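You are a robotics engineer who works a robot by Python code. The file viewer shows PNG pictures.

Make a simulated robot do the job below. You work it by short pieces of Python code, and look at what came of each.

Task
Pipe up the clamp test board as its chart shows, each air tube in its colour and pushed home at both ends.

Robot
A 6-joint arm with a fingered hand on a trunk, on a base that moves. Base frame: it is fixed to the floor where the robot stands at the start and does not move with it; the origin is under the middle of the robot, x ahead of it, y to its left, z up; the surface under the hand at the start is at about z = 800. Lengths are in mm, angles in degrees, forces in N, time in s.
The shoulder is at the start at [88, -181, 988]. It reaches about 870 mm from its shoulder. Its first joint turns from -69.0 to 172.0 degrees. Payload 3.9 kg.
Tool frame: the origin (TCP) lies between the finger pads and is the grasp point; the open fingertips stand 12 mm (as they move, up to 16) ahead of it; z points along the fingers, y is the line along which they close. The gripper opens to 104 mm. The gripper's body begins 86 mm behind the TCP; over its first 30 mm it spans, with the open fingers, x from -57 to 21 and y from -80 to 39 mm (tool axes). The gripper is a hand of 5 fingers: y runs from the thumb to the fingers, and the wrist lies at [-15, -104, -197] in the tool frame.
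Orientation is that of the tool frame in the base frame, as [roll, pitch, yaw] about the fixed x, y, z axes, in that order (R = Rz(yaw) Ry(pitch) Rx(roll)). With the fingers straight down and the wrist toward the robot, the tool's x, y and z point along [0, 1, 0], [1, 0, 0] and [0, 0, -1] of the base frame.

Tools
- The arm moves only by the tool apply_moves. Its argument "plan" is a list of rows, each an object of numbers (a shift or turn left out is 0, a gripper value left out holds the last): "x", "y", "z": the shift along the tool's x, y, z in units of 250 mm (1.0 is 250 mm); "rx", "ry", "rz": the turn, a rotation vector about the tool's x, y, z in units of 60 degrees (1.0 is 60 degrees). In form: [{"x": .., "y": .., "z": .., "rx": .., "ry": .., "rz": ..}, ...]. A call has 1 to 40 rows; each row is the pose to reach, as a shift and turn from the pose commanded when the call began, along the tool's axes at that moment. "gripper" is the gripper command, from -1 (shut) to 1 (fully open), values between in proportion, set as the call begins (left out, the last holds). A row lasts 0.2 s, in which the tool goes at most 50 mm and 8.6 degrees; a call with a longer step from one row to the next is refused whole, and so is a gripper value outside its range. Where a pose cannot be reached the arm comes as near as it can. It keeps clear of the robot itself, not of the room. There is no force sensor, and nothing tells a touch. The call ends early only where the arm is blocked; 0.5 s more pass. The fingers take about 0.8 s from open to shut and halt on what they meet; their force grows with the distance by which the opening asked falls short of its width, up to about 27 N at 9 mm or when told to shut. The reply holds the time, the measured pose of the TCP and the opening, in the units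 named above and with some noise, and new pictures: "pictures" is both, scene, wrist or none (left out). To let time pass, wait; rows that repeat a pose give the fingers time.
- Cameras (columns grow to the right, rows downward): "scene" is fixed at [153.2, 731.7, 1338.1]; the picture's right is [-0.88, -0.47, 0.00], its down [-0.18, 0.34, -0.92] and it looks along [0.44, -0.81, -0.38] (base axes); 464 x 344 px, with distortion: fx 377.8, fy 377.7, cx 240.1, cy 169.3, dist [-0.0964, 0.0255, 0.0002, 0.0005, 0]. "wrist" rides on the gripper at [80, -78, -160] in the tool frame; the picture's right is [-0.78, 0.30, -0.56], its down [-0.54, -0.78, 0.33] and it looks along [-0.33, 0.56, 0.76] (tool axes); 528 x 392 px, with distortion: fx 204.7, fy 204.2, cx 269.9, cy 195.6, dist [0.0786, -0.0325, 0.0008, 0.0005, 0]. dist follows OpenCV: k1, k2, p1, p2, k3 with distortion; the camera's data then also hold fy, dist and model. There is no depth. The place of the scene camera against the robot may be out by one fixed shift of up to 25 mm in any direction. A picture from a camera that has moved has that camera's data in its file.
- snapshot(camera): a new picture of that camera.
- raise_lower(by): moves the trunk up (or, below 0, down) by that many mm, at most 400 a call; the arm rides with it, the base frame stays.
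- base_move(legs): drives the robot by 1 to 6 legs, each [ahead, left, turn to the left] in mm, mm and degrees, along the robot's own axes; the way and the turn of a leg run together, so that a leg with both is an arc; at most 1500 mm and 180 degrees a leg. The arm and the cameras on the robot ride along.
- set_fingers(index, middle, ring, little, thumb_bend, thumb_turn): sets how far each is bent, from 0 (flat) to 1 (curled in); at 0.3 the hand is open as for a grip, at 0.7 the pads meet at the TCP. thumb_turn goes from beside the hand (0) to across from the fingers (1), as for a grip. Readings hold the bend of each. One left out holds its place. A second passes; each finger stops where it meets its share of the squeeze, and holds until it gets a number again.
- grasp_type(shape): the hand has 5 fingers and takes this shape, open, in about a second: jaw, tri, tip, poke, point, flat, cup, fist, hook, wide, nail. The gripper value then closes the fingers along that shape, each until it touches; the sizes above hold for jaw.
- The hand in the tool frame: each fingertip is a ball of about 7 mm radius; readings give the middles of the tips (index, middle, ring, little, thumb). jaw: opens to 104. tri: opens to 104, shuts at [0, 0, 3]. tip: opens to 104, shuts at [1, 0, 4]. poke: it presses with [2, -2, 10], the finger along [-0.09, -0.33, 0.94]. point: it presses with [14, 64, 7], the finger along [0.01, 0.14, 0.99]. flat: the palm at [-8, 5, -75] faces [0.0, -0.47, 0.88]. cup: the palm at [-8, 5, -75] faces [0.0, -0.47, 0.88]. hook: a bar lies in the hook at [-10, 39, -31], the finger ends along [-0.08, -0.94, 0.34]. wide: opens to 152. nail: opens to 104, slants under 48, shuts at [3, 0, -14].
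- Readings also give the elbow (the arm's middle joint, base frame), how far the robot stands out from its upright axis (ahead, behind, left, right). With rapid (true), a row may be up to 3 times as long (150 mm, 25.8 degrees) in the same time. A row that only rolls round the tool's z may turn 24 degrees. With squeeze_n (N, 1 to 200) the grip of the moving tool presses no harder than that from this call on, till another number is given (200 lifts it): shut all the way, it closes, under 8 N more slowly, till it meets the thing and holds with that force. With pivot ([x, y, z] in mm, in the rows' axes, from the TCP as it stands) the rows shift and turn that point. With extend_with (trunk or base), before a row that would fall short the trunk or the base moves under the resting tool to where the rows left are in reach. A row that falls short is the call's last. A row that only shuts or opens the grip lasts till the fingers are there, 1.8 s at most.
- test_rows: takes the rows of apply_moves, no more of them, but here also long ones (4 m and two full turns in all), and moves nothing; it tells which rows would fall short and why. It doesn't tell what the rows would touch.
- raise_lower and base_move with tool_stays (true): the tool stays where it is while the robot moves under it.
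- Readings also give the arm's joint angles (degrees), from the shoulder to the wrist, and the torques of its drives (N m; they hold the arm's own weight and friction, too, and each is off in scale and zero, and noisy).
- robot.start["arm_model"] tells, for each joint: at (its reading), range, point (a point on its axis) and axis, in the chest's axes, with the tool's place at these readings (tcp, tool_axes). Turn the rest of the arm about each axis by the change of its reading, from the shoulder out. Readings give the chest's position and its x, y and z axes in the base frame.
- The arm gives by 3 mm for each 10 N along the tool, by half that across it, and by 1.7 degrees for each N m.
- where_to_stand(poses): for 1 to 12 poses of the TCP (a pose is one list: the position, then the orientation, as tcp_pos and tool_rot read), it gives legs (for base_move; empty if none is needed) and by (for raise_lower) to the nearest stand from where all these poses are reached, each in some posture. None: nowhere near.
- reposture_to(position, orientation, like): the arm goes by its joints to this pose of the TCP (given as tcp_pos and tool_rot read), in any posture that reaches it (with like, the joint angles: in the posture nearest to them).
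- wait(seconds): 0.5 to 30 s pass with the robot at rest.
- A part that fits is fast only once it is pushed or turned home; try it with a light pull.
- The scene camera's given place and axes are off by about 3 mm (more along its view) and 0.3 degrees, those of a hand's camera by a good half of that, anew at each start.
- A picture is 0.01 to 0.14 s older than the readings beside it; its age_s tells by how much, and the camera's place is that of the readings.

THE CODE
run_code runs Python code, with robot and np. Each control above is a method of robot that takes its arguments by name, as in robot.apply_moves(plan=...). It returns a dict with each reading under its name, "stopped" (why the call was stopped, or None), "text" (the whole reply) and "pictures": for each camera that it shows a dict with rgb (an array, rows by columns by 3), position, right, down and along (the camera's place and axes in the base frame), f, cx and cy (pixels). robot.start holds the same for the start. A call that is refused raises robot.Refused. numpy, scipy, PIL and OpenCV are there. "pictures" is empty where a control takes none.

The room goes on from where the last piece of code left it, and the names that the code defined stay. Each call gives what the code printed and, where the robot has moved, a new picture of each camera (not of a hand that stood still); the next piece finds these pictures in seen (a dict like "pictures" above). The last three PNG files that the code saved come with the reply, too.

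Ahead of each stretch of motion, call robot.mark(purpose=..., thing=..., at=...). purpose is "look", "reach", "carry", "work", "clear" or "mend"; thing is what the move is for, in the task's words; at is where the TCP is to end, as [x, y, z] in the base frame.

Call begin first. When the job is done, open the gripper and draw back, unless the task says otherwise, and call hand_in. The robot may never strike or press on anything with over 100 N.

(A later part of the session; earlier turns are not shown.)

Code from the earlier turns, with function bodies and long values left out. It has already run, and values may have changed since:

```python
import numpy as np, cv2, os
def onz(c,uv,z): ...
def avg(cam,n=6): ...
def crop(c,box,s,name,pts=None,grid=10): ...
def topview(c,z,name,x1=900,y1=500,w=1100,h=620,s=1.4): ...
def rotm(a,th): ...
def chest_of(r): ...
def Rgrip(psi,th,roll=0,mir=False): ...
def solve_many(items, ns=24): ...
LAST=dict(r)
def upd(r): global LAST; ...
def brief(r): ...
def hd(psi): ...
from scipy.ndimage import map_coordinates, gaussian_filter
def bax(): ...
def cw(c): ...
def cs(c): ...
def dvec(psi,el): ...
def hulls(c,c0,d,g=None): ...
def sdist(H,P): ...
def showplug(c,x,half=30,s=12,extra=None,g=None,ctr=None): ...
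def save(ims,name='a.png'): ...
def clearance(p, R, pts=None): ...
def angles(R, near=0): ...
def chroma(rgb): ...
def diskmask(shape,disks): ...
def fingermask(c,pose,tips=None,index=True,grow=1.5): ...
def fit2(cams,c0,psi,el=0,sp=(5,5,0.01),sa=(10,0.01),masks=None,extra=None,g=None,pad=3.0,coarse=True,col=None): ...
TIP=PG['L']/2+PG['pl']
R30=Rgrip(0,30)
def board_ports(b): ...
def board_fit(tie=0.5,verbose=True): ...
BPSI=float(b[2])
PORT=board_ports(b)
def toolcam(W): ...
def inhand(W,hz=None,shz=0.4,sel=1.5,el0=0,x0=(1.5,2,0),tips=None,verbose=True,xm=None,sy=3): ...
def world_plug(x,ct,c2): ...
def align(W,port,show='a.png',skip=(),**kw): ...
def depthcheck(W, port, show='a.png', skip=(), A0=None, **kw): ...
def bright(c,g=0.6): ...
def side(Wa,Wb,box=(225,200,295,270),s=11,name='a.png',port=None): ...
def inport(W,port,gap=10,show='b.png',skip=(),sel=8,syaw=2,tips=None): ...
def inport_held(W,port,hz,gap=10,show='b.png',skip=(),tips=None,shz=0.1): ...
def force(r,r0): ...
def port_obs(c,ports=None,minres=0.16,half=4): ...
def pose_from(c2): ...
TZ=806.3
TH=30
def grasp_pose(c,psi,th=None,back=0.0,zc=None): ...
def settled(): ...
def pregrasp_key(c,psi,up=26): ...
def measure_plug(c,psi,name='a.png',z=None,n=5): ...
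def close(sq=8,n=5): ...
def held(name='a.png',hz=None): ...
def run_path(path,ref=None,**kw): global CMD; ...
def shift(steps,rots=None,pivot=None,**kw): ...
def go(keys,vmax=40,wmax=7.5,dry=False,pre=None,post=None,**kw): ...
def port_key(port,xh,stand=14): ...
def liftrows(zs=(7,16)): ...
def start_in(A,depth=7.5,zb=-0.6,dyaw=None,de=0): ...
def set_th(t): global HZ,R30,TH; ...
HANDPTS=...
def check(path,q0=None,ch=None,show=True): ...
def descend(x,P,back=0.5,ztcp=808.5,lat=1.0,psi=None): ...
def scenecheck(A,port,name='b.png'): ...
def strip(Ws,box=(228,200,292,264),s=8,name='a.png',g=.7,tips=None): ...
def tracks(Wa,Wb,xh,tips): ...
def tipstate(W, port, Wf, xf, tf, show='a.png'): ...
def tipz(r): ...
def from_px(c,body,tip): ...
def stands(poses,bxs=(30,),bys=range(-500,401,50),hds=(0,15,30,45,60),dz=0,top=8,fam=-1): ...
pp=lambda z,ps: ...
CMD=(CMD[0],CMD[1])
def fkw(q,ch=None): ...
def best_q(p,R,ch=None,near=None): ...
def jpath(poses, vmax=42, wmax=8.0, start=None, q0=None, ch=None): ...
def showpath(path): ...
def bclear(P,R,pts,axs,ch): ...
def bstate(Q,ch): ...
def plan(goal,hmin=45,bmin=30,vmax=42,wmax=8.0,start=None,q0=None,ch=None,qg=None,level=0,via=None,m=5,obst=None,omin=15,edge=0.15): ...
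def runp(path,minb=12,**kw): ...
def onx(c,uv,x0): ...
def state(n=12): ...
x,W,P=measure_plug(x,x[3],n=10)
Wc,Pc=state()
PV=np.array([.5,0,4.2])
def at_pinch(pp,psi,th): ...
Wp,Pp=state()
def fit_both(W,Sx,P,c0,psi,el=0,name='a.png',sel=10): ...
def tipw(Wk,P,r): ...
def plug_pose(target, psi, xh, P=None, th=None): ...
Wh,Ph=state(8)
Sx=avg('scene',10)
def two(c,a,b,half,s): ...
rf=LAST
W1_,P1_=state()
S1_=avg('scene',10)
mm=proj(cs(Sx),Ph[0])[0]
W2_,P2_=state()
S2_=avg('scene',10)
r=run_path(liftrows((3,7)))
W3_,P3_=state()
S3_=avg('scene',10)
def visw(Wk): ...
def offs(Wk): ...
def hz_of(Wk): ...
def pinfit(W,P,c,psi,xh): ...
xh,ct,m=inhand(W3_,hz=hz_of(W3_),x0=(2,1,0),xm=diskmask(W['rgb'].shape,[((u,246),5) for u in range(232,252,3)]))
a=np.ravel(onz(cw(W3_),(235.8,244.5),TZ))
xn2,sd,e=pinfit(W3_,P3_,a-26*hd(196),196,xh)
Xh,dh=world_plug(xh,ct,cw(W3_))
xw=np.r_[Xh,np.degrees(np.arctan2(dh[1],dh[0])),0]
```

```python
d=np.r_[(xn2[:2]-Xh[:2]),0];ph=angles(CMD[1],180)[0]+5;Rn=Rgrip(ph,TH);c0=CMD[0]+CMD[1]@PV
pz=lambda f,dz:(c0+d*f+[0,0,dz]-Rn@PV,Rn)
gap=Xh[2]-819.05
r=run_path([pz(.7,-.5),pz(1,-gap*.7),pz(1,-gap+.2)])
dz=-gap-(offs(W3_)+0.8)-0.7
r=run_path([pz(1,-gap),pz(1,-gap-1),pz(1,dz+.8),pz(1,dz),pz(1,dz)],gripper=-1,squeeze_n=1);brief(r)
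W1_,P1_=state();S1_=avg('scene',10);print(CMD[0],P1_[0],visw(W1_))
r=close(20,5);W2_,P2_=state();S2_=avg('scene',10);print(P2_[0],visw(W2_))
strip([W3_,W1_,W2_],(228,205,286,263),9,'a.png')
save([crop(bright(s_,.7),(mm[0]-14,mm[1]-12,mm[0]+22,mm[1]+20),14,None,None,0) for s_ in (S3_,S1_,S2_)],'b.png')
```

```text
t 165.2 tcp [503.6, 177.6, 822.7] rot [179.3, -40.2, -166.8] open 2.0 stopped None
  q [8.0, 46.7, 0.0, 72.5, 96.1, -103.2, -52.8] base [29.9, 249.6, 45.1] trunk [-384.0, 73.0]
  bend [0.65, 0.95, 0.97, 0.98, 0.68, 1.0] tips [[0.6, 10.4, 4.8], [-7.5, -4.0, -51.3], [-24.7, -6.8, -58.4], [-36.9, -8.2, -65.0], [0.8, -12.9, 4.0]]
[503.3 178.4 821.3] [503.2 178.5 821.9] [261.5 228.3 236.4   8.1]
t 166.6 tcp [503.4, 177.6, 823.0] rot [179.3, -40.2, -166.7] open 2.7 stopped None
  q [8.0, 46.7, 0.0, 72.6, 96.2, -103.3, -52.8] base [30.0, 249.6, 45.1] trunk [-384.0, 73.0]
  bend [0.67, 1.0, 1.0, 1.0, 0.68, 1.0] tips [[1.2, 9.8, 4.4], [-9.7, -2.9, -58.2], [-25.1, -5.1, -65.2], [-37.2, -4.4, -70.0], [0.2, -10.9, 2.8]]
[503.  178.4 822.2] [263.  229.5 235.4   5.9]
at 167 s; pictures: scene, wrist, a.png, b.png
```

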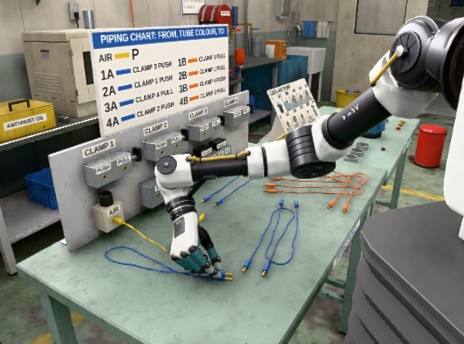

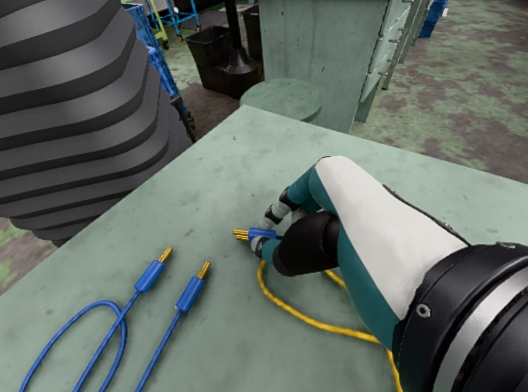

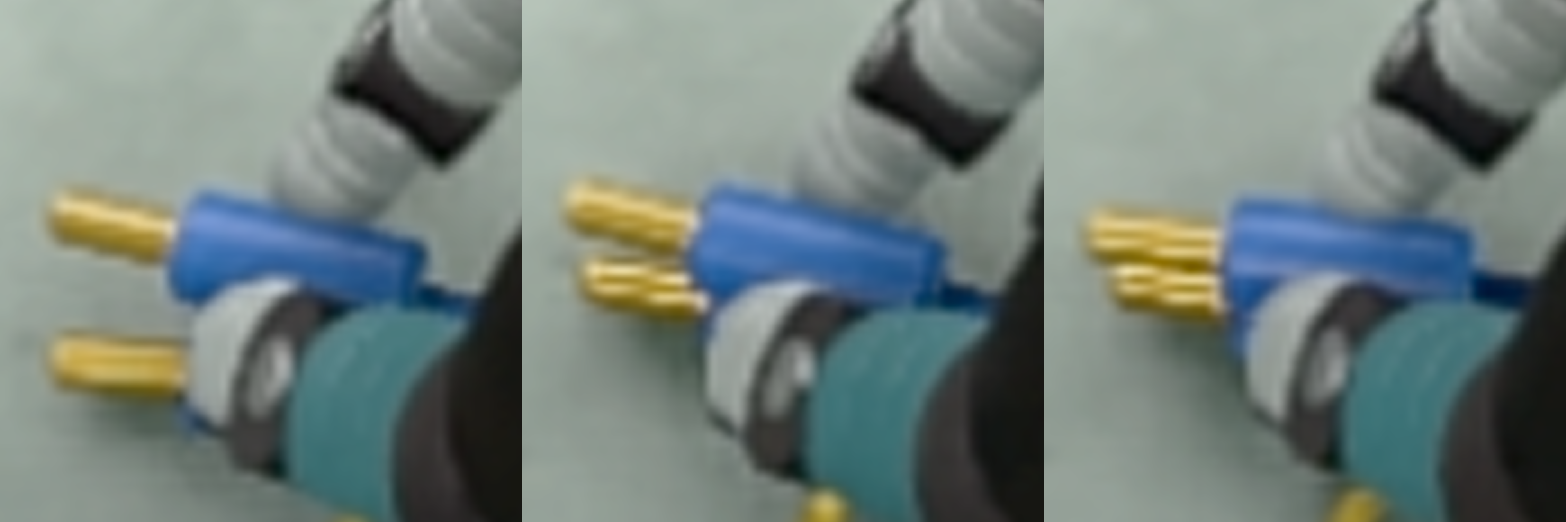

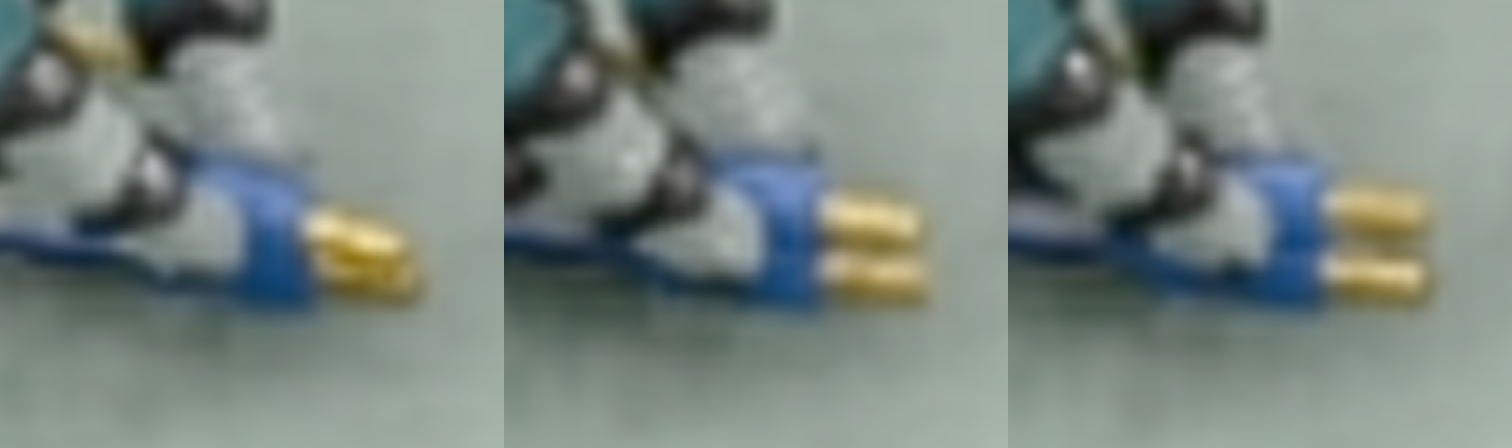

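```python
HZ=-3.4
xh=np.array([3.2,2.5,HZ,3,0])
def port_pose(port,xh,stand=14):
    k=port_key(port,xh,stand);return k[0],Rgrip(*k[1:])
def carry_path(goal,lift=(3,9),back=25,**kw):
    pre=liftrows(lift) if lift else [];st=pre[-1] if pre else CMD
    n,u,w=bax();g2=(goal[0]-back*n,goal[1])
    q0=check(pre,show=False)[1] if pre else None
    p=plan(g2,start=st,q0=q0,**kw)
    dense=[CMD]+pre+p
    tail=[(goal[0]-back*n*f,goal[1]) for f in (.55,.2,0)] if back else []
    return pre+p+tail
goal=port_pose('C1PUSH',xh)
path=carry_path(goal,hmin=45,level=1.0,wmax=7.5,bmin=25);o,q=check(path);showpath(path);print(o[:,[1,2,4,5]].round(0).T)
```

```text
rows 33 ikerr 0.0 margin 11 sv 57 dq 12 board 28 table 24 q end [  29.   24.    0.   73.  -31. -100.  136.]
[503. 178. 824.] [193.  40.  -0.]
[503. 178. 830.] [193.  40.  -0.]
[511. 185. 834.] [189.  40.   0.]
[525. 201. 840.] [181.  40.   1.]
[539. 218. 847.] [174.  40.   1.]
[555. 234. 853.] [166.  40.   1.]
[570. 250. 859.] [159.  40.   1.]
[586. 264. 864.] [152.  40.   1.]
[602. 275. 868.] [144.  40.   2.]
[618. 284. 873.] [137.  40.   2.]
[635. 291. 877.] [129.  39.   2.]
[652. 295. 882.] [122.  39.   2.]
[669. 298. 888.] [114.  40.   2.]
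[685. 299. 895.] [107.  40.   2.]
[699. 298. 902.] [100.  40.   2.]
[712. 295. 909.] [92. 40.  2.]
[723. 291. 914.] [85. 40.  2.]
[732. 285. 920.] [77. 40.  2.]
[740. 277. 925.] [70. 39.  1.]
[747. 268. 930.] [62. 39.  1.]
[751. 258. 935.] [55. 40.  1.]
[754. 247. 940.] [48. 40.  0.]
[755. 236. 946.] [40. 40.  0.]
[754. 225. 951.] [33. 40.  0.]
[751. 215. 955.] [25. 40.  0.]
[748. 205. 960.] [18. 40.  1.]
[745. 195. 964.] [10. 40.  1.]
[742. 186. 970.] [ 3. 40.  1.]
[741. 180. 975.] [-3. 40.  0.]
[741. 176. 978.] [-6. 40.  0.]
[752. 175. 978.] [-6. 40.  0.]
[761. 175. 978.] [-6. 40.  0.]
[766. 175. 978.] [-6. 40.  0.]
[[ 11.  11.  14.  19.  25.  32.  38.  45.  51.  57.  57.  55.  53.  52.  50.  50.  49.  49.  49.  49.  49.  48.  43.  37.  32.  26.  21.  16.  13.  11.  13.
   14.  15.]
 [ 58.  59.  58.  58.  58.  58.  59.  60.  61.  62.  62.  59.  57.  57.  59.  65.  72.  79.  87.  92.  92.  92.  91.  91.  91.  92.  93.  94.  95.  95.  94.
   92.  91.]
 [ 92.  92.  90.  87.  87.  88.  91.  95.  99. 104.  98.  89.  82.  76.  73.  72.  67.  54.  43.  33.  28.  29.  32.  37.  42.  47.  52.  57.  60.  60.  48.
   40.  35.]
 [ 24.  30.  33.  40.  46.  53.  59.  64.  68.  73.  77.  82.  88.  95. 102. 108. 114. 120. 125. 130. 136. 141. 146. 145. 144. 144. 146. 150. 154. 157. 163.
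  167. 170.]]
at 167 s; pictures: none, as the robot has not moved
```

```python
path=carry_path(goal,hmin=80,level=1.0,wmax=7.8,bmin=28,edge=.25)
robot.mark(purpose='carry',thing='blue air tube to CLAMP 1 PUSH',at=[float(v) for v in goal[0]])
r=runp(path)
W=avg('wrist',10);print(visw(W))
A=align(W,'C1PUSH',hz=-3.4,x0=(3,2,3),sel=5);scenecheck(A,'C1PUSH')
```

```text
rows 32 ikerr 0.0 margin 11 sv 58 dq 12 board 28 table 24 q end [  29.   24.    0.   73.  -31. -100.  136.]
t 173.4 tcp [765.8, 174.4, 977.5] rot [-179.9, -39.9, -5.7] open 0.0 stopped None
  q [28.4, 24.8, 0.0, 75.1, -31.1, -101.3, 135.6] base [29.9, 249.6, 45.1] trunk [-384.0, 73.0]
  bend [0.71, 1.0, 1.0, 1.0, 0.71, 1.0] tips [[2.7, 4.1, 2.6], [-8.8, -1.9, -58.4], [-25.1, -5.1, -65.2], [-36.9, -6.2, -70.1], [-0.9, -4.6, 2.2]]
[264.5 240.4 245.9   5.5]
pnp [ 0.2 -0.2  0.  -0.  -0.  -0. ] {'C1PUSH': [-0.0, -0.0], 'C1PULL': [0.0, -0.0]}
in hand [ 3.9  2.  -3.4 12.8 -0.1] tip [32.1  8.4 -3.4] e 4.3
tip - port (in, left, up) [-13.3   2.3  -0.7] yaw 9.7 el -0.1
at 173 s; pictures: scene, wrist, a.png, b.png
```

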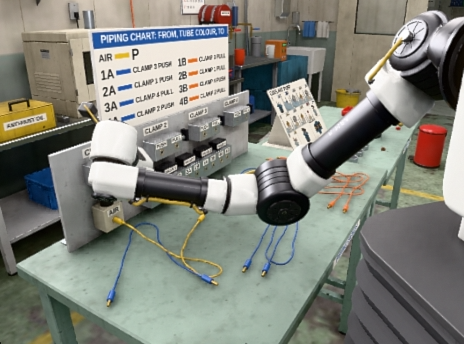

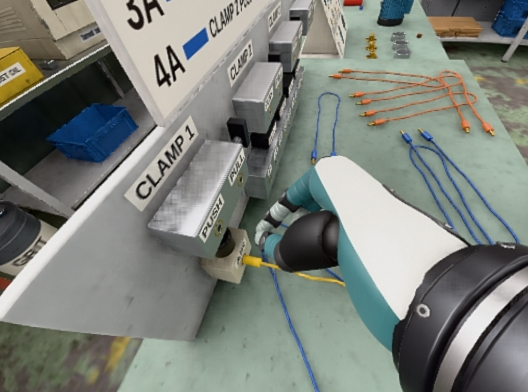

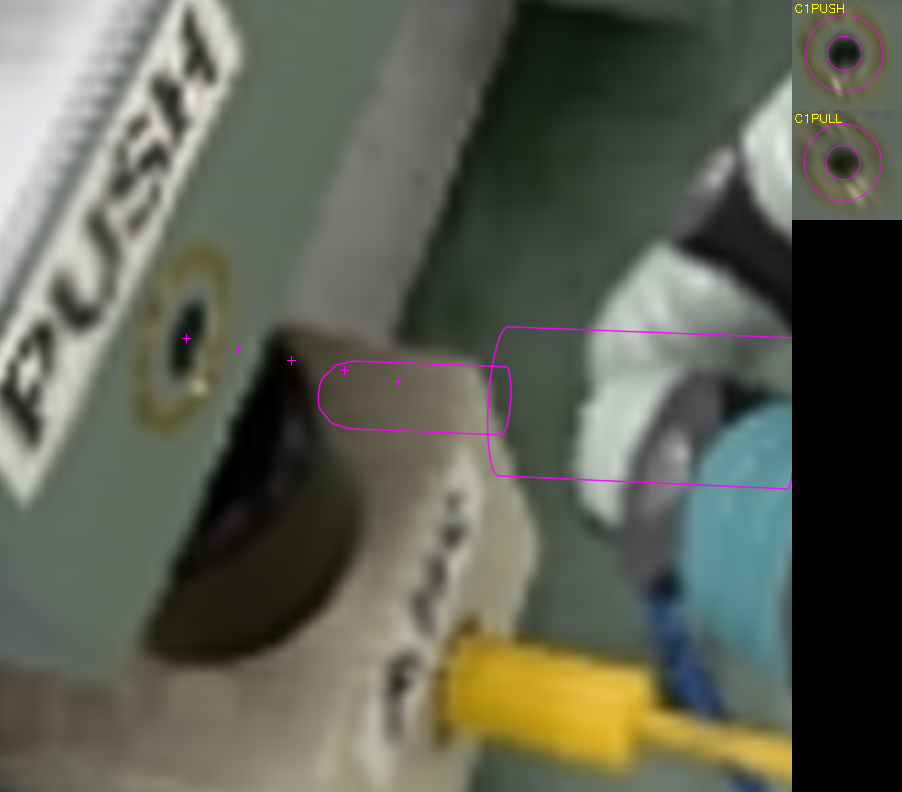

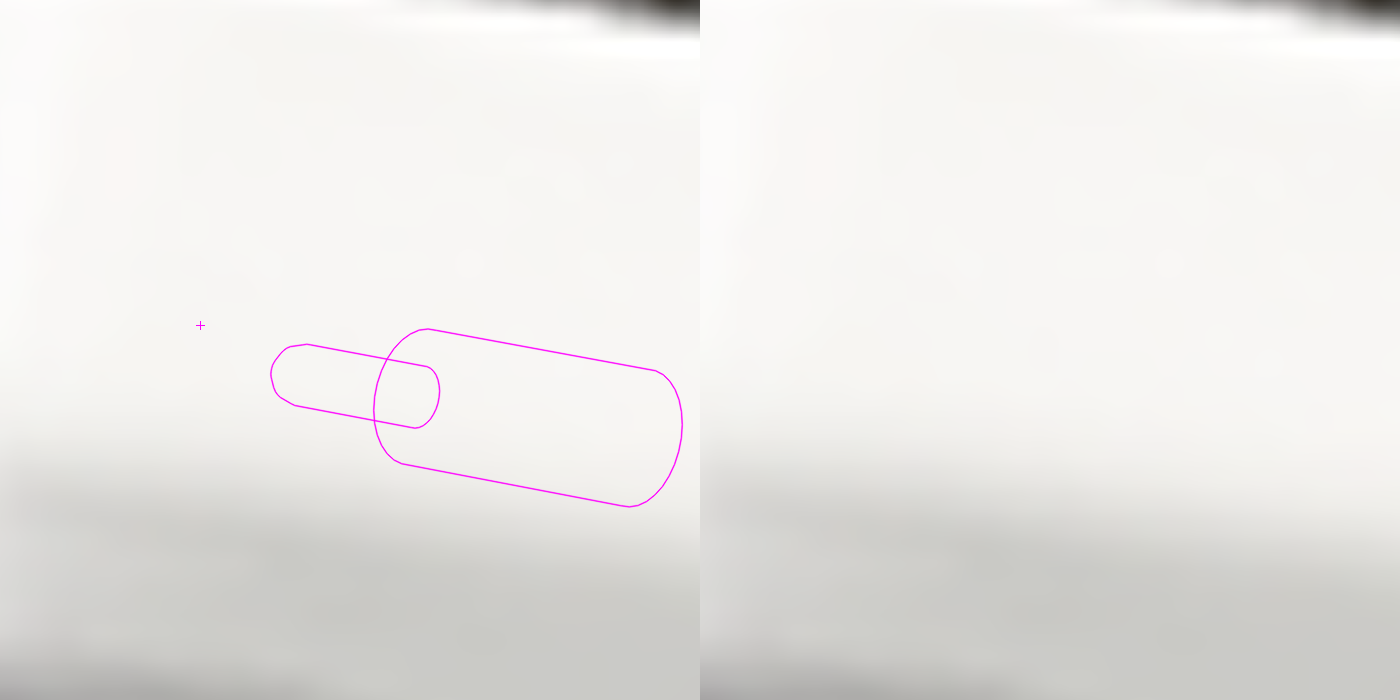

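```python
S=avg('scene',8);topview(cs(S),803,'c.png',900,420,720,560,1.9)
crop(W,(180,200,400,392),5,'a.png',None,20)
a,psi=from_px(cs(S),(110.5,296),(108,304));xa1,sd,e=fit2([cs(S)],a,psi);print(xa1,sd,e)
a,psi=from_px(cs(S),(206,280),(217,285));xa2,sd,e=fit2([cs(S)],a,psi);print(xa2,sd,e)
save([showplug(cs(S),xa1,20,12),showplug(cs(S),xa2,20,12)],'b.png')
```

```text
[658.7 334.4 806.3 122.5  -0. ] [0.3 0.3 0.  0.7 0. ] 5.793014239959934
[519.8 193.2 806.3 171.9  -0. ] [0.4 0.2 0.  0.9 0. ] 8.535920348291306
at 173 s; pictures: c.png, a.png, b.png
```

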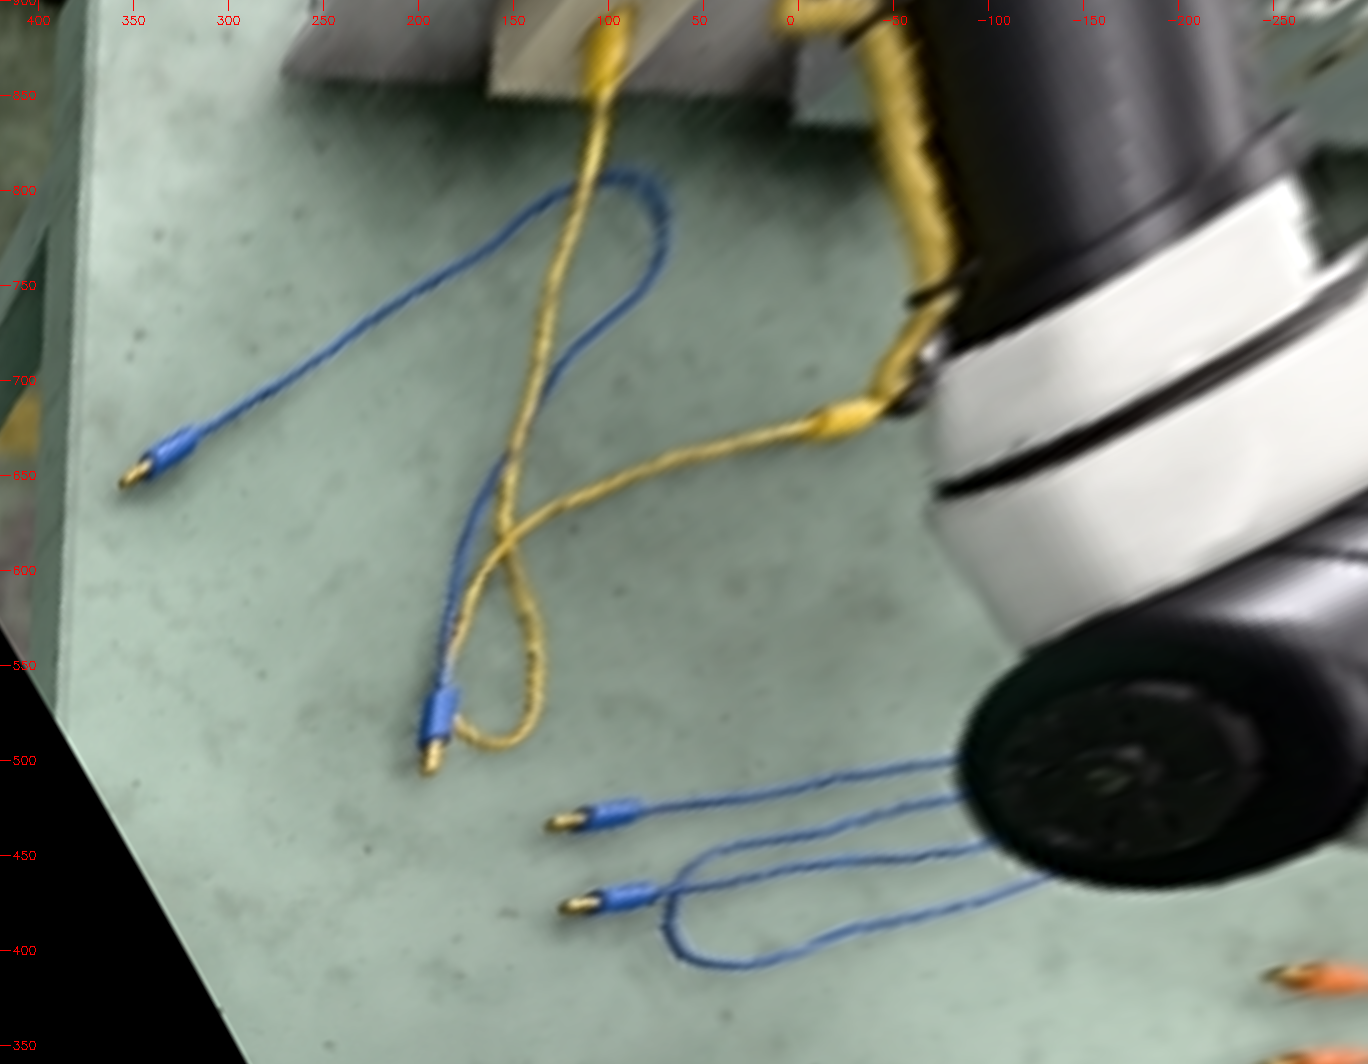

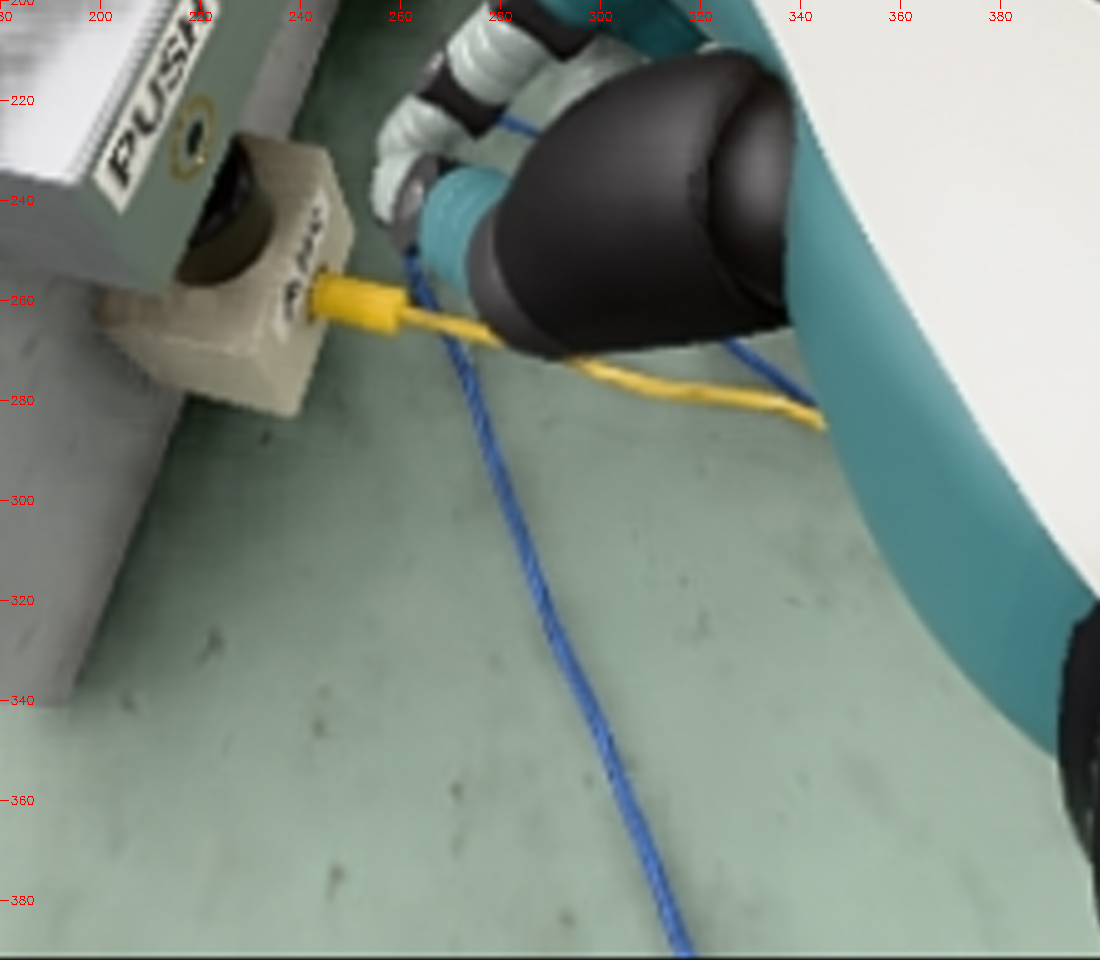

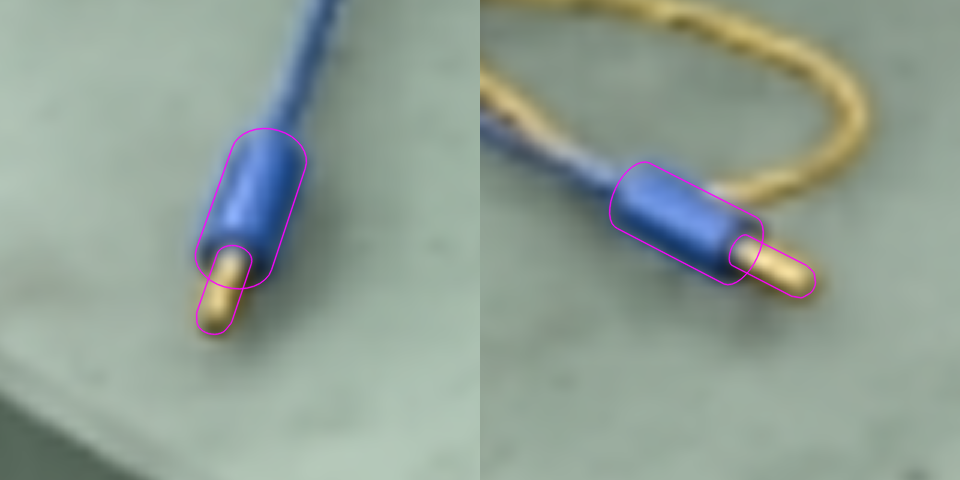

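```python
# size of the hand camera from the scene picture taken earlier is about 27 x 20 mm
HANDPTS[13,3]=17
ch=chest_of(LAST)
for nm,p,R in [('pick',[659,334,811],Rgrip(122,0)),('up',[659,334,850],Rgrip(122,0)),('C1 th12',PORT['C1PUSH']-[21,0,-6],Rgrip(BPSI,12)),('C1 far',PORT['C1PUSH']-[100,0,-6],Rgrip(BPSI,12)),('C1 th25',PORT['C1PUSH']-[100,0,-6],Rgrip(BPSI,30)),('P th12',PORT['P']-[21,0,-6],Rgrip(BPSI,12)),('P far',PORT['P']-[100,0,-6],Rgrip(BPSI,12)),('2A',PORT['2A']-[21,0,-6],Rgrip(BPSI,12))]:
    sol=[o for o in solve_many([(np.array(p,float),R,ch)],60)[0] if o['q'][1]<95]
    print(nm,'clear',np.round(clearance(np.array(p,float),R),0),[(o['q'].round(0).tolist(),round(o['mg']),round(o['sv'])) for o in sol])
# chart plane
```

```text
pick clear [139.  15.] [([12.0, 21.0, 0.0, 87.0, 13.0, -62.0, 13.0], 44, 97)]
up clear [139.  54.] [([12.0, 23.0, 0.0, 94.0, 15.0, -69.0, 15.0], 46, 97), ([13.0, 41.0, 0.0, 83.0, -146.0, 60.0, -170.0], 2, 82)]
C1 th12 clear [ 10. 185.] [([52.0, 27.0, 0.0, 44.0, -22.0, -104.0, 115.0], 11, 53)]
C1 far clear [ 88. 185.] []
C1 th25 clear [ 89. 185.] [([24.0, 26.0, 0.0, 87.0, -25.0, -113.0, 127.0], 2, 89)]
P th12 clear [-2. 66.] [([31.0, 40.0, 0.0, 43.0, -4.0, -86.0, 117.0], 29, 44)]
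P far clear [43. 66.] [([4.0, 48.0, 0.0, 79.0, 12.0, -101.0, 131.0], 14, 57), ([5.0, 62.0, 0.0, 70.0, -155.0, 95.0, -56.0], 9, 62)]
2A clear [-2. 66.] [([25.0, 63.0, 0.0, 29.0, -163.0, 70.0, -81.0], 1, 30), ([23.0, 52.0, 0.0, 36.0, 9.0, -74.0, 111.0], 34, 27)]
at 173 s; pictures: none, as the robot has not moved
```

```python
def portposes(port,th,roll,offs=(21,70),yaw=0):
    n,u,w=bax();return [(PORT[port]-o*n+[0,0,4],Rgrip(BPSI+yaw,th,roll)) for o in offs]
for port in ('C1PUSH','P'):
  for dz in (0,70):
    for roll in (-30,-15,0,15,30):
        print(port,'dz',dz,'roll',roll,'clear',np.round(clearance(*portposes(port,12,roll,yaw=5)[0]),0),end='  ')
        c_,s_=stands(portposes(port,12,roll,yaw=5),bxs=(30,),bys=range(0,401,50),hds=(35,45,55),top=1,dz=dz)
        print('       here',s_[c_.index((30,250,45))].round(0))
```

```text
C1PUSH dz 0 roll -30 clear [  9. 169.]  (30, 400, 35) [13. 16.] q7 [110. 103.]
       here [-0.  7.]
C1PUSH dz 0 roll -15 clear [  9. 179.]  (30, 400, 35) [22. 12.] q7 [104. 101.]
       here [14.  4.]
C1PUSH dz 0 roll 0 clear [  8. 183.]  (30, 250, 35) [15.  8.] q7 [112. 108.]
       here [10. -0.]
C1PUSH dz 0 roll 15 clear [  5. 174.]  (30, 400, 35) [17.  7.] q7 [102. 110.]
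       here [ 8. -1.]
C1PUSH dz 0 roll 30 clear [ -3. 165.]  (30, 300, 45) [13. 12.] q7 [121. 138.]
       here [10.  6.]
C1PUSH dz 70 roll -30 clear [  9. 169.]  (30, 400, 45) [11. 15.] q7 [118. 114.]
       here [-99.  14.]
C1PUSH dz 70 roll -15 clear [  9. 179.]  (30, 400, 45) [22. 12.] q7 [113. 115.]
       here [ 3. 11.]
C1PUSH dz 70 roll 0 clear [  8. 183.]  (30, 400, 35) [19. 17.] q7 [107. 108.]
       here [20.  9.]
C1PUSH dz 70 roll 15 clear [  5. 174.]  (30, 400, 35) [20. 16.] q7 [105. 111.]
       here [18.  8.]
C1PUSH dz 70 roll 30 clear [ -3. 165.]  (30, 300, 45) [22. 20.] q7 [120. 134.]
       here [20. 15.]
P dz 0 roll -30 clear [-17.  49.]  (30, 250, 55) [13. 14.] q7 [125. 127.]
       here [-3. 21.]
P dz 0 roll -15 clear [-17.  60.]  (30, 250, 45) [17. 19.] q7 [117. 119.]
       here [17. 19.]
P dz 0 roll 0 clear [ 5. 64.]  (30, 250, 45) [21. 19.] q7 [115. 124.]
       here [21. 19.]
P dz 0 roll 15 clear [ 1. 55.]  (30, 200, 45) [22. 22.] q7 [117. 129.]
       here [18. 18.]
P dz 0 roll 30 clear [-3. 45.]  (30, 100, 45) [25. 23.] q7 [120. 131.]
       here [13.  8.]
P dz 70 roll -30 clear [-17.  49.]  (30, 0, 35) [-99. -99.] q7 [151. 152.]
       here [-99.   1.]
P dz 70 roll -15 clear [-17.  60.]  (30, 250, 55) [ 4. 25.] q7 [127. 132.]
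       here [-99.  23.]
P dz 70 roll 0 clear [ 5. 64.]  (30, 200, 55) [16. 26.] q7 [126. 136.]
       here [ 4. 29.]
P dz 70 roll 15 clear [ 1. 55.]  (30, 100, 55) [20. 27.] q7 [127. 137.]
       here [ 9. 27.]
P dz 70 roll 30 clear [-3. 45.]  (30, 50, 55) [22. 31.] q7 [128. 140.]
       here [ 3. 21.]
at 173 s; pictures: none, as the robot has not moved
```

```python
robot.mark(purpose='mend',thing='dropped plug of the blue air tube',at=[658.7,334.4,826.])
r=upd(robot.grasp_type(shape='tri'));brief(r)
set_th(0)
tgt=(np.array([xa1[0],xa1[1],828.]),Rgrip(xa1[3]-3,0))
path=plan(tgt,hmin=50,bmin=35,wmax=8.2);r=runp(path,gripper=-0.5)
x,W,P=measure_plug(xa1,xa1[3],n=10)
crop(bright(W,.75),(225,190,315,280),9,'b.png',None,10);
```

```text
t 174.3 tcp [765.7, 174.4, 977.4] rot [-179.9, -39.9, -5.7] open 91.8 stopped None
  q [28.4, 24.8, 0.0, 75.1, -31.1, -101.3, 135.6] base [29.9, 249.6, 45.1] trunk [-384.0, 73.0]
  bend [0.33, 0.36, 0.96, 0.99, 0.36, 0.98] tips [[7.5, 54.7, 3.4], [-9.2, 51.1, 3.9], [-25.3, -7.0, -57.0], [-37.0, -8.1, -64.9], [-0.6, -55.9, 1.7]]
rows 18 ikerr 0.0 margin 16 sv 93 dq 8 board 37 table 32 q end [ 12.  21.   0.  90.  11. -65.  17.]
t 178.5 tcp [659.2, 332.6, 826.8] rot [179.9, 0.0, 119.6] open 27.4 stopped None
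  q [11.6, 21.1, 0.0, 90.7, 10.7, -65.6, 16.8] base [29.9, 249.6, 45.1] trunk [-384.0, 73.0]
  bend [0.6, 0.6, 0.95, 0.96, 0.59, 1.0] tips [[8.7, 20.2, 3.2], [-8.1, 20.0, 4.2], [-24.5, -7.3, -55.0], [-37.2, -8.2, -62.1], [0.5, -20.9, 2.7]]
plug [660.6 333.4 806.3 122.2  -0. ] e 6.4 hand [659.9 334.6 828.3]
at 179 s; pictures: scene, wrist, a.png, b.png
```

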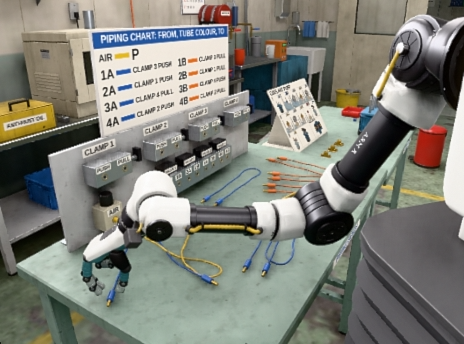

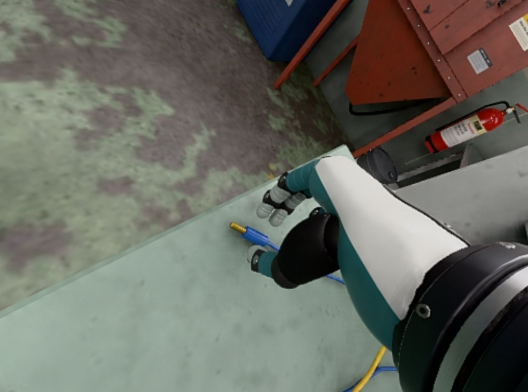

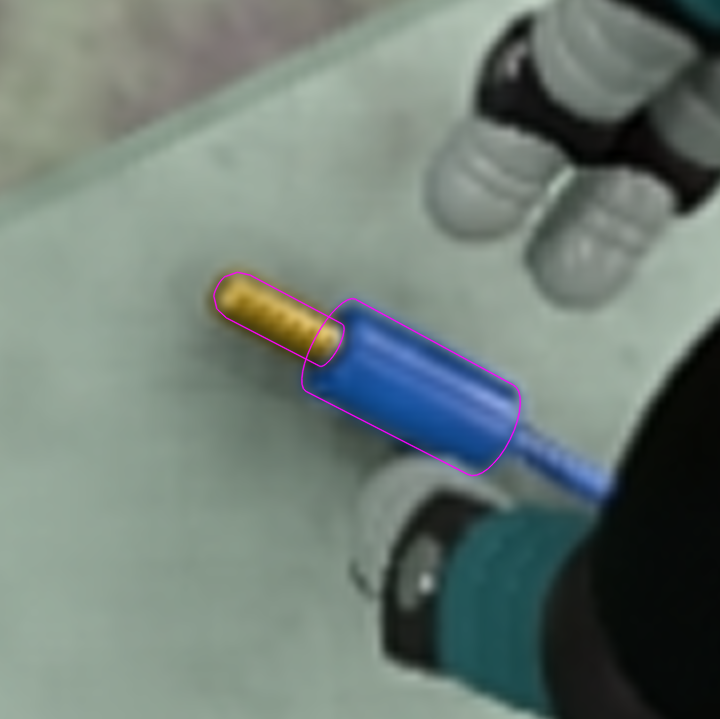

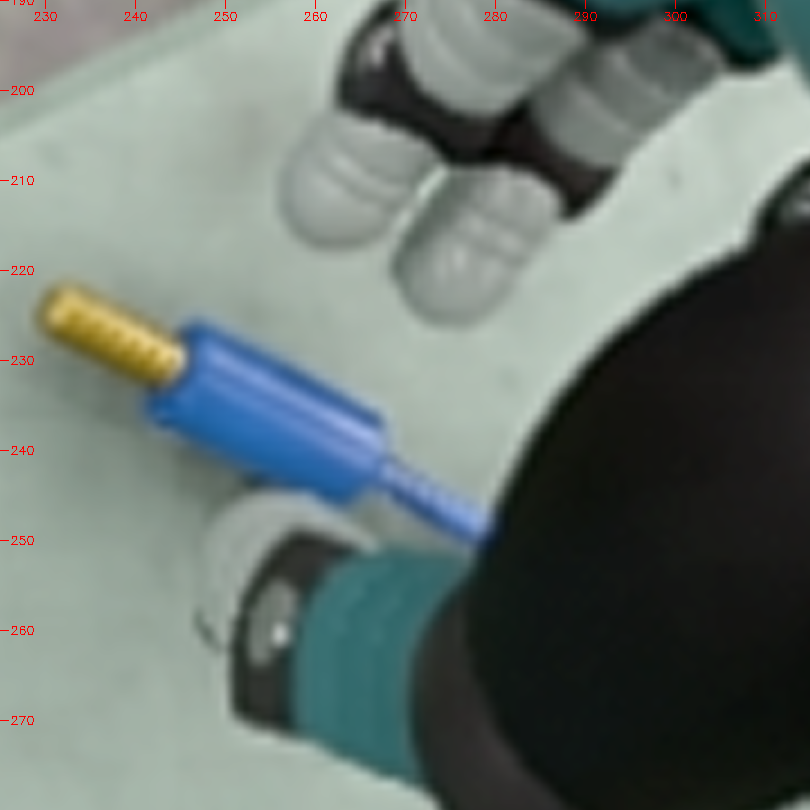

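```python
PINCH=np.array([0.2,0,4.])
r=descend(x,P,back=1.0,ztcp=809.8,lat=0.5);print(tipz(r))
Wd,Pd=state(6);print(Pd[0])
r=close(14,6);Wc,Pc=state(6);print(Pc[0],tipw(Wc,Pc,r))
robot.mark(purpose='carry',thing='blue air tube to CLAMP 1 PUSH',at=[float(v) for v in PORT['C1PUSH']-[70,0,-5]])
r=run_path(liftrows((1.5,3.5,7,14,25)));brief(r)
Wh,Ph=state(8);xh,ct,m=inhand(Wh,hz=-5.8,x0=(1,2,0));print(visw(Wc),visw(Wh))
save([showplug(bright(ct,.8),xh,30,11)],'b.png');strip([Wd,Wc,Wh],(228,203,288,263),8,'a.png')
```

```text
rows 5 ikerr 0.0 margin 44 sv 97 dq 2 board 137 table 14 q end [ 12.  21.   0.  87.  13. -62.  13.]
t 179.8 tcp [661.4, 332.2, 812.1] rot [179.8, -0.3, 122.3] open 27.6 stopped None
  q [11.4, 21.6, 0.0, 88.0, 13.3, -62.3, 13.4] base [29.9, 249.6, 45.1] trunk [-384.0, 73.0]
  bend [0.6, 0.6, 0.95, 0.96, 0.59, 1.0] tips [[8.7, 20.2, 3.2], [-8.1, 20.0, 4.2], [-24.5, -7.3, -55.0], [-37.2, -8.2, -62.1], [0.5, -20.9, 2.7]]
[809.  809.3]
[661.9 332.8 811.3]
t 181.5 tcp [660.6, 331.6, 812.3] rot [-180.0, -0.1, 122.1] open 4.2 stopped None
  q [11.4, 21.7, 0.0, 88.1, 13.4, -62.6, 13.4] base [29.9, 249.6, 45.1] trunk [-384.0, 73.0]
  bend [0.7, 0.7, 0.97, 0.98, 0.66, 1.0] tips [[8.3, 6.9, 3.8], [-8.9, 5.9, 3.8], [-25.5, -7.4, -57.4], [-35.7, -8.2, -65.0], [0.3, -13.7, 3.2]]
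[660.9 331.9 813.2] [809.4 810. ]
t 183.0 tcp [659.6, 332.6, 833.7] rot [-180.0, 0.0, 122.1] open 4.2 stopped None
  q [11.5, 22.9, 0.0, 91.8, 14.1, -66.3, 14.5] base [30.0, 249.6, 45.1] trunk [-384.0, 73.0]
  bend [0.7, 0.7, 1.0, 1.0, 0.66, 1.0] tips [[8.3, 6.9, 3.8], [-7.5, 5.7, 3.8], [-25.2, -5.7, -64.8], [-36.9, -5.5, -70.1], [1.3, -14.3, 3.3]]
in hand [ 3.3  4.9 -5.8 -5.1 -0.1] tip [32.1  2.4 -5.9] e 7.2
[264.5 232.2 240.2   8. ] [263.  231.1 238.9   7.8]
at 183 s; pictures: scene, wrist, b.png, a.png
```

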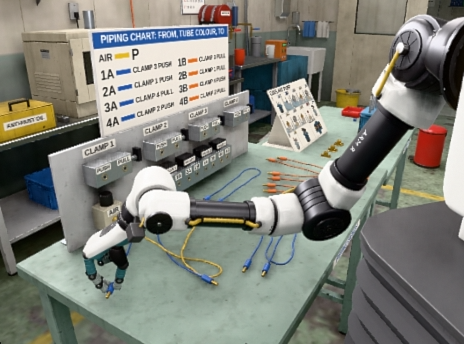

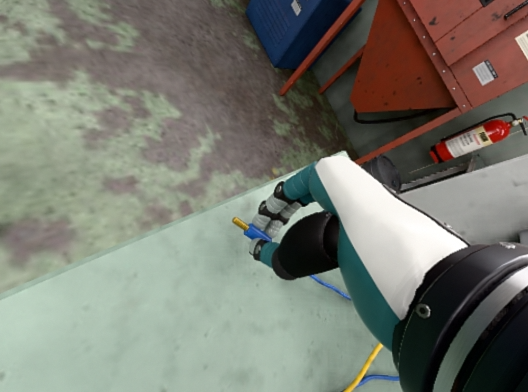

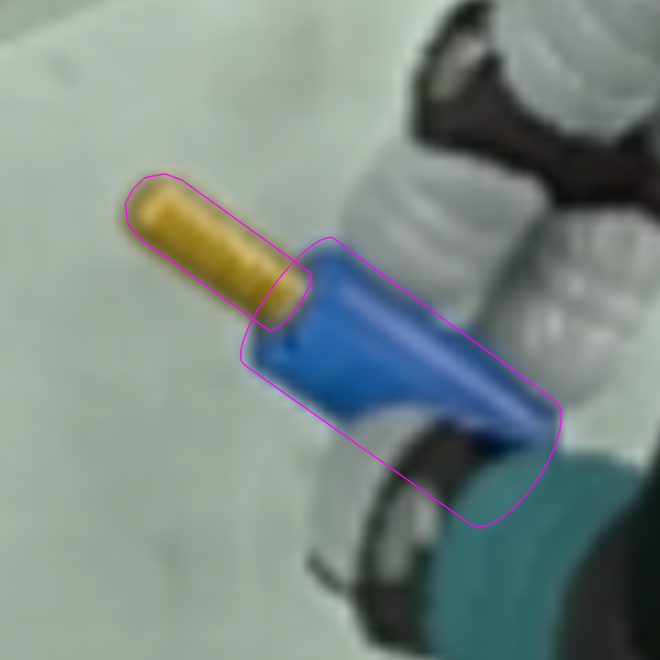

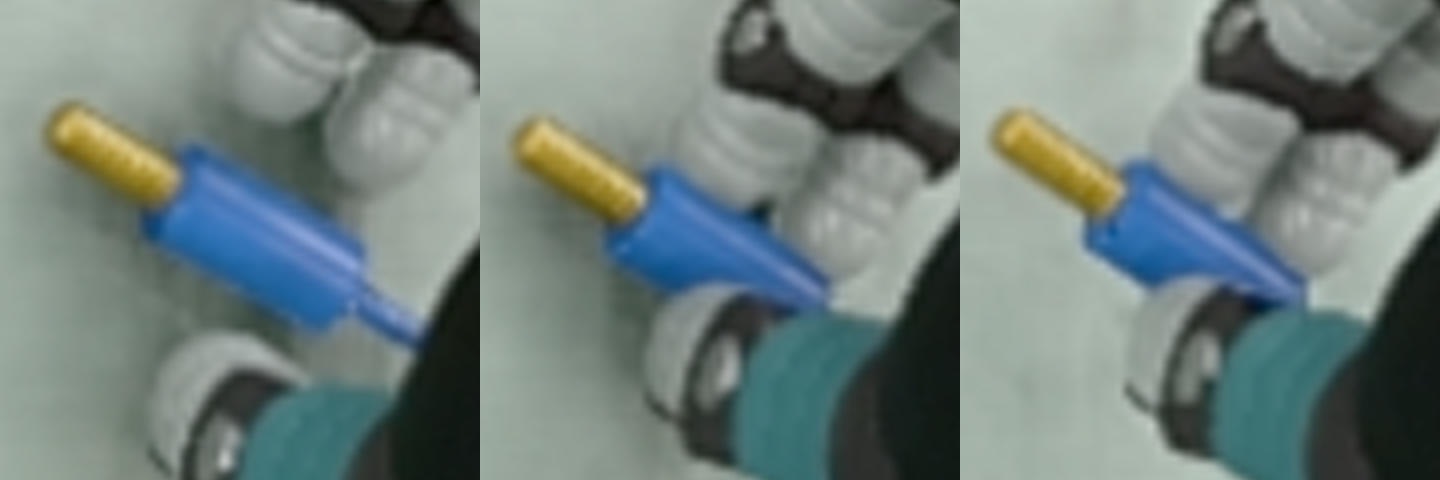

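```python
def reinit():
    global CMD
    Wk,P=state(8);CMD=(P[0],P[1]);return Wk
r=upd(robot.raise_lower(by=65));brief(r);Wk=reinit();print(CMD[0],LAST['chest position'])
def tilt_pose(port,xh,stand,tilt=11.,roll=0,dz=0.3,dyaw=0):
    # plug held at TH (R30); its axis ends pitched up by tilt, tip 'stand' before the port
    n,u,w=bax();d=dvec(xh[3],xh[4]);Q=rotm(w,np.radians(BPSI+dyaw))@rotm(np.array([0,-1.,0]),np.radians(tilt-xh[4]))@rotm(w,np.radians(-xh[3]))
    Q=rotm(Q@d,np.radians(roll))@Q
    tip=xh[:3]+(TIP-2.9)*d
    return PORT[port]-(stand+2.9)*n+dz*w-Q@tip,Q@R30
goal=tilt_pose('C1PUSH',xh,65)
path=plan(goal,hmin=110,bmin=35,level=.3,wmax=7.5,edge=.3);o,q=check(path);showpath(path);print(o[:,[1,2,4,5]].round(0).T)
```

```text
t 184.4 tcp [660.9, 331.6, 899.3] rot [-179.9, -0.3, 122.2] open 5.4 stopped None
  q [11.6, 22.4, 0.0, 90.6, 13.9, -66.1, 13.9] base [29.9, 249.6, 45.1] trunk [-449.0, 8.0]
  bend [0.7, 0.71, 1.0, 1.0, 0.66, 1.0] tips [[8.3, 8.4, 3.9], [-11.5, 4.4, 2.8], [-25.3, -4.5, -66.2], [-36.9, -5.5, -70.1], [1.3, -14.3, 3.3]]
[661.7 332.8 897.7] [9.3, 225.6, 1345.7]
rows 18 ikerr 0.0 margin 5 sv 83 dq 7 board 59 table 105 q end [  30.   25.    0.   69.  -18. -110.  116.]
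[665. 327. 901.] [118.   0.   0.]
[671. 317. 907.] [111.   0.   1.]
[677. 306. 912.] [104.   0.   1.]
[683. 296. 917.] [96.  0.  1.]
[687. 286. 922.] [89.  0.  1.]
[692. 275. 926.] [82.  0.  1.]
[695. 265. 930.] [75.  0.  1.]
[698. 255. 934.] [67.  0.  1.]
[701. 245. 938.] [60.  0.  1.]
[704. 235. 941.] [53.  0.  1.]
[707. 225. 944.] [46.  0.  0.]
[710. 215. 947.] [38.  1. -0.]
[712. 205. 950.] [31.  2. -0.]
[715. 196. 954.] [24.  3. -1.]
[717. 188. 959.] [17.  5. -1.]
[717. 181. 965.] [10.  8. -1.]
[716. 176. 972.] [ 5. 10. -1.]
[715. 174. 975.] [ 2. 11. -1.]
[[ 45.  45.  44.  41.  39.  36.  32.  29.  26.  23.  20.  17.  15.  13.  10.   8.   6.   5.]
 [ 99. 100. 101. 101. 100. 100.  99.  98.  97.  95.  93.  91.  88.  86.  84.  83.  83.  83.]
 [130. 121. 113. 108. 102.  93.  81.  71.  64.  60.  59.  59.  60.  62.  66.  72.  78.  82.]
 [105. 111. 116. 120. 125. 129. 134. 138. 141. 145. 148. 151. 154. 158. 164. 170. 177. 180.]]
at 184 s; pictures: scene, wrist
```

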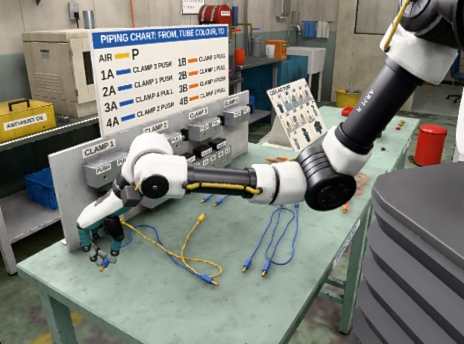

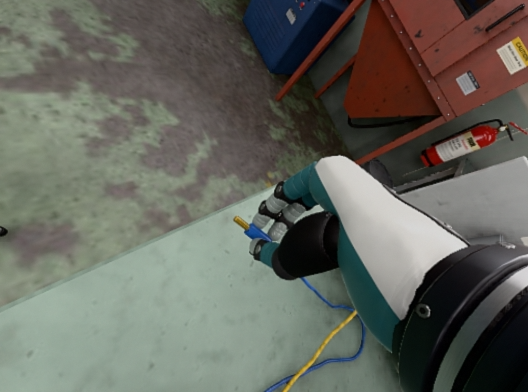

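```python
xh2,ct,m=inhand(Wk,hz=-5.8,x0=(4,5,-8));print(visw(Wk))
save([showplug(bright(ct,.8),xh2,30,11)],'b.png');strip([Wh,Wk],(228,203,288,263),11,'a.png')
```

```text
in hand [ 2.9  4.9 -5.8 -8.5 -0.2] tip [31.5  0.6 -5.9] e 7.9
[263.  231.6 238.7   7.1]
at 184 s; pictures: b.png, a.png
```

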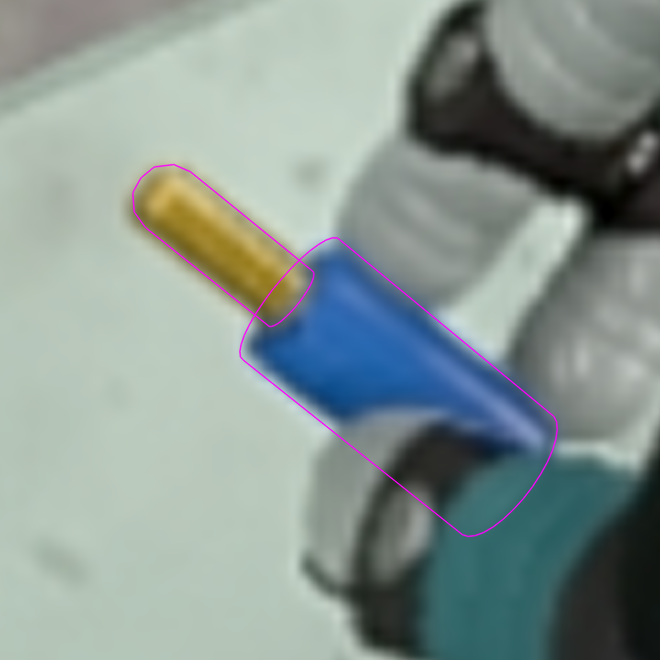

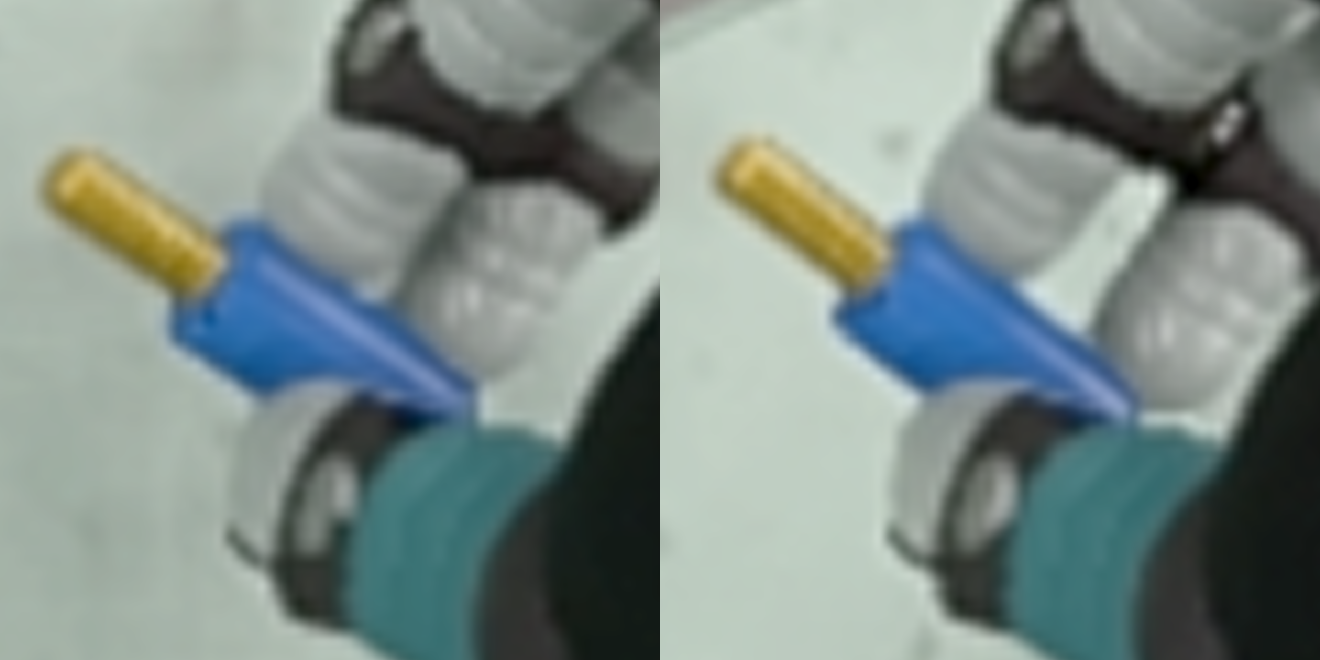

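```python
goal=tilt_pose('C1PUSH',xh2,60)
path=plan(goal,hmin=110,bmin=35,level=.3,wmax=7.8,edge=.3);o,q=check(path)
r=run_path(path[:8],gripper=-1,squeeze_n=8);brief(r)
Wk2,P=state(6);xh3,ct,m=inhand(Wk2,hz=-5.8,x0=(3,5,-8));print(visw(Wk2))
strip([Wh,Wk,Wk2],(228,203,288,263),8,'a.png')
```

```text
rows 17 ikerr 0.0 margin 7 sv 83 dq 8 board 58 table 105 q end [  29.   25.    0.   69.  -19. -108.  114.]
t 186.5 tcp [698.7, 251.2, 939.2] rot [-179.0, -0.4, 65.3] open 3.9 stopped None
  q [18.2, 22.6, 0.0, 84.7, -10.9, -87.7, 64.2] base [29.9, 249.6, 45.1] trunk [-449.0, 8.0]
  bend [0.69, 0.7, 1.0, 1.0, 0.66, 1.0] tips [[8.8, 7.7, 4.3], [-7.0, 5.6, 5.1], [-25.3, -4.5, -66.2], [-36.9, -5.5, -70.1], [-0.5, -14.4, 2.9]]
in hand [ 3.7  5.5 -5.9 -5.4 -0.1] tip [32.4  2.8 -5.9] e 7.6
[263.  232.4 239.3   6.9]
at 186 s; pictures: scene, wrist, a.png
```

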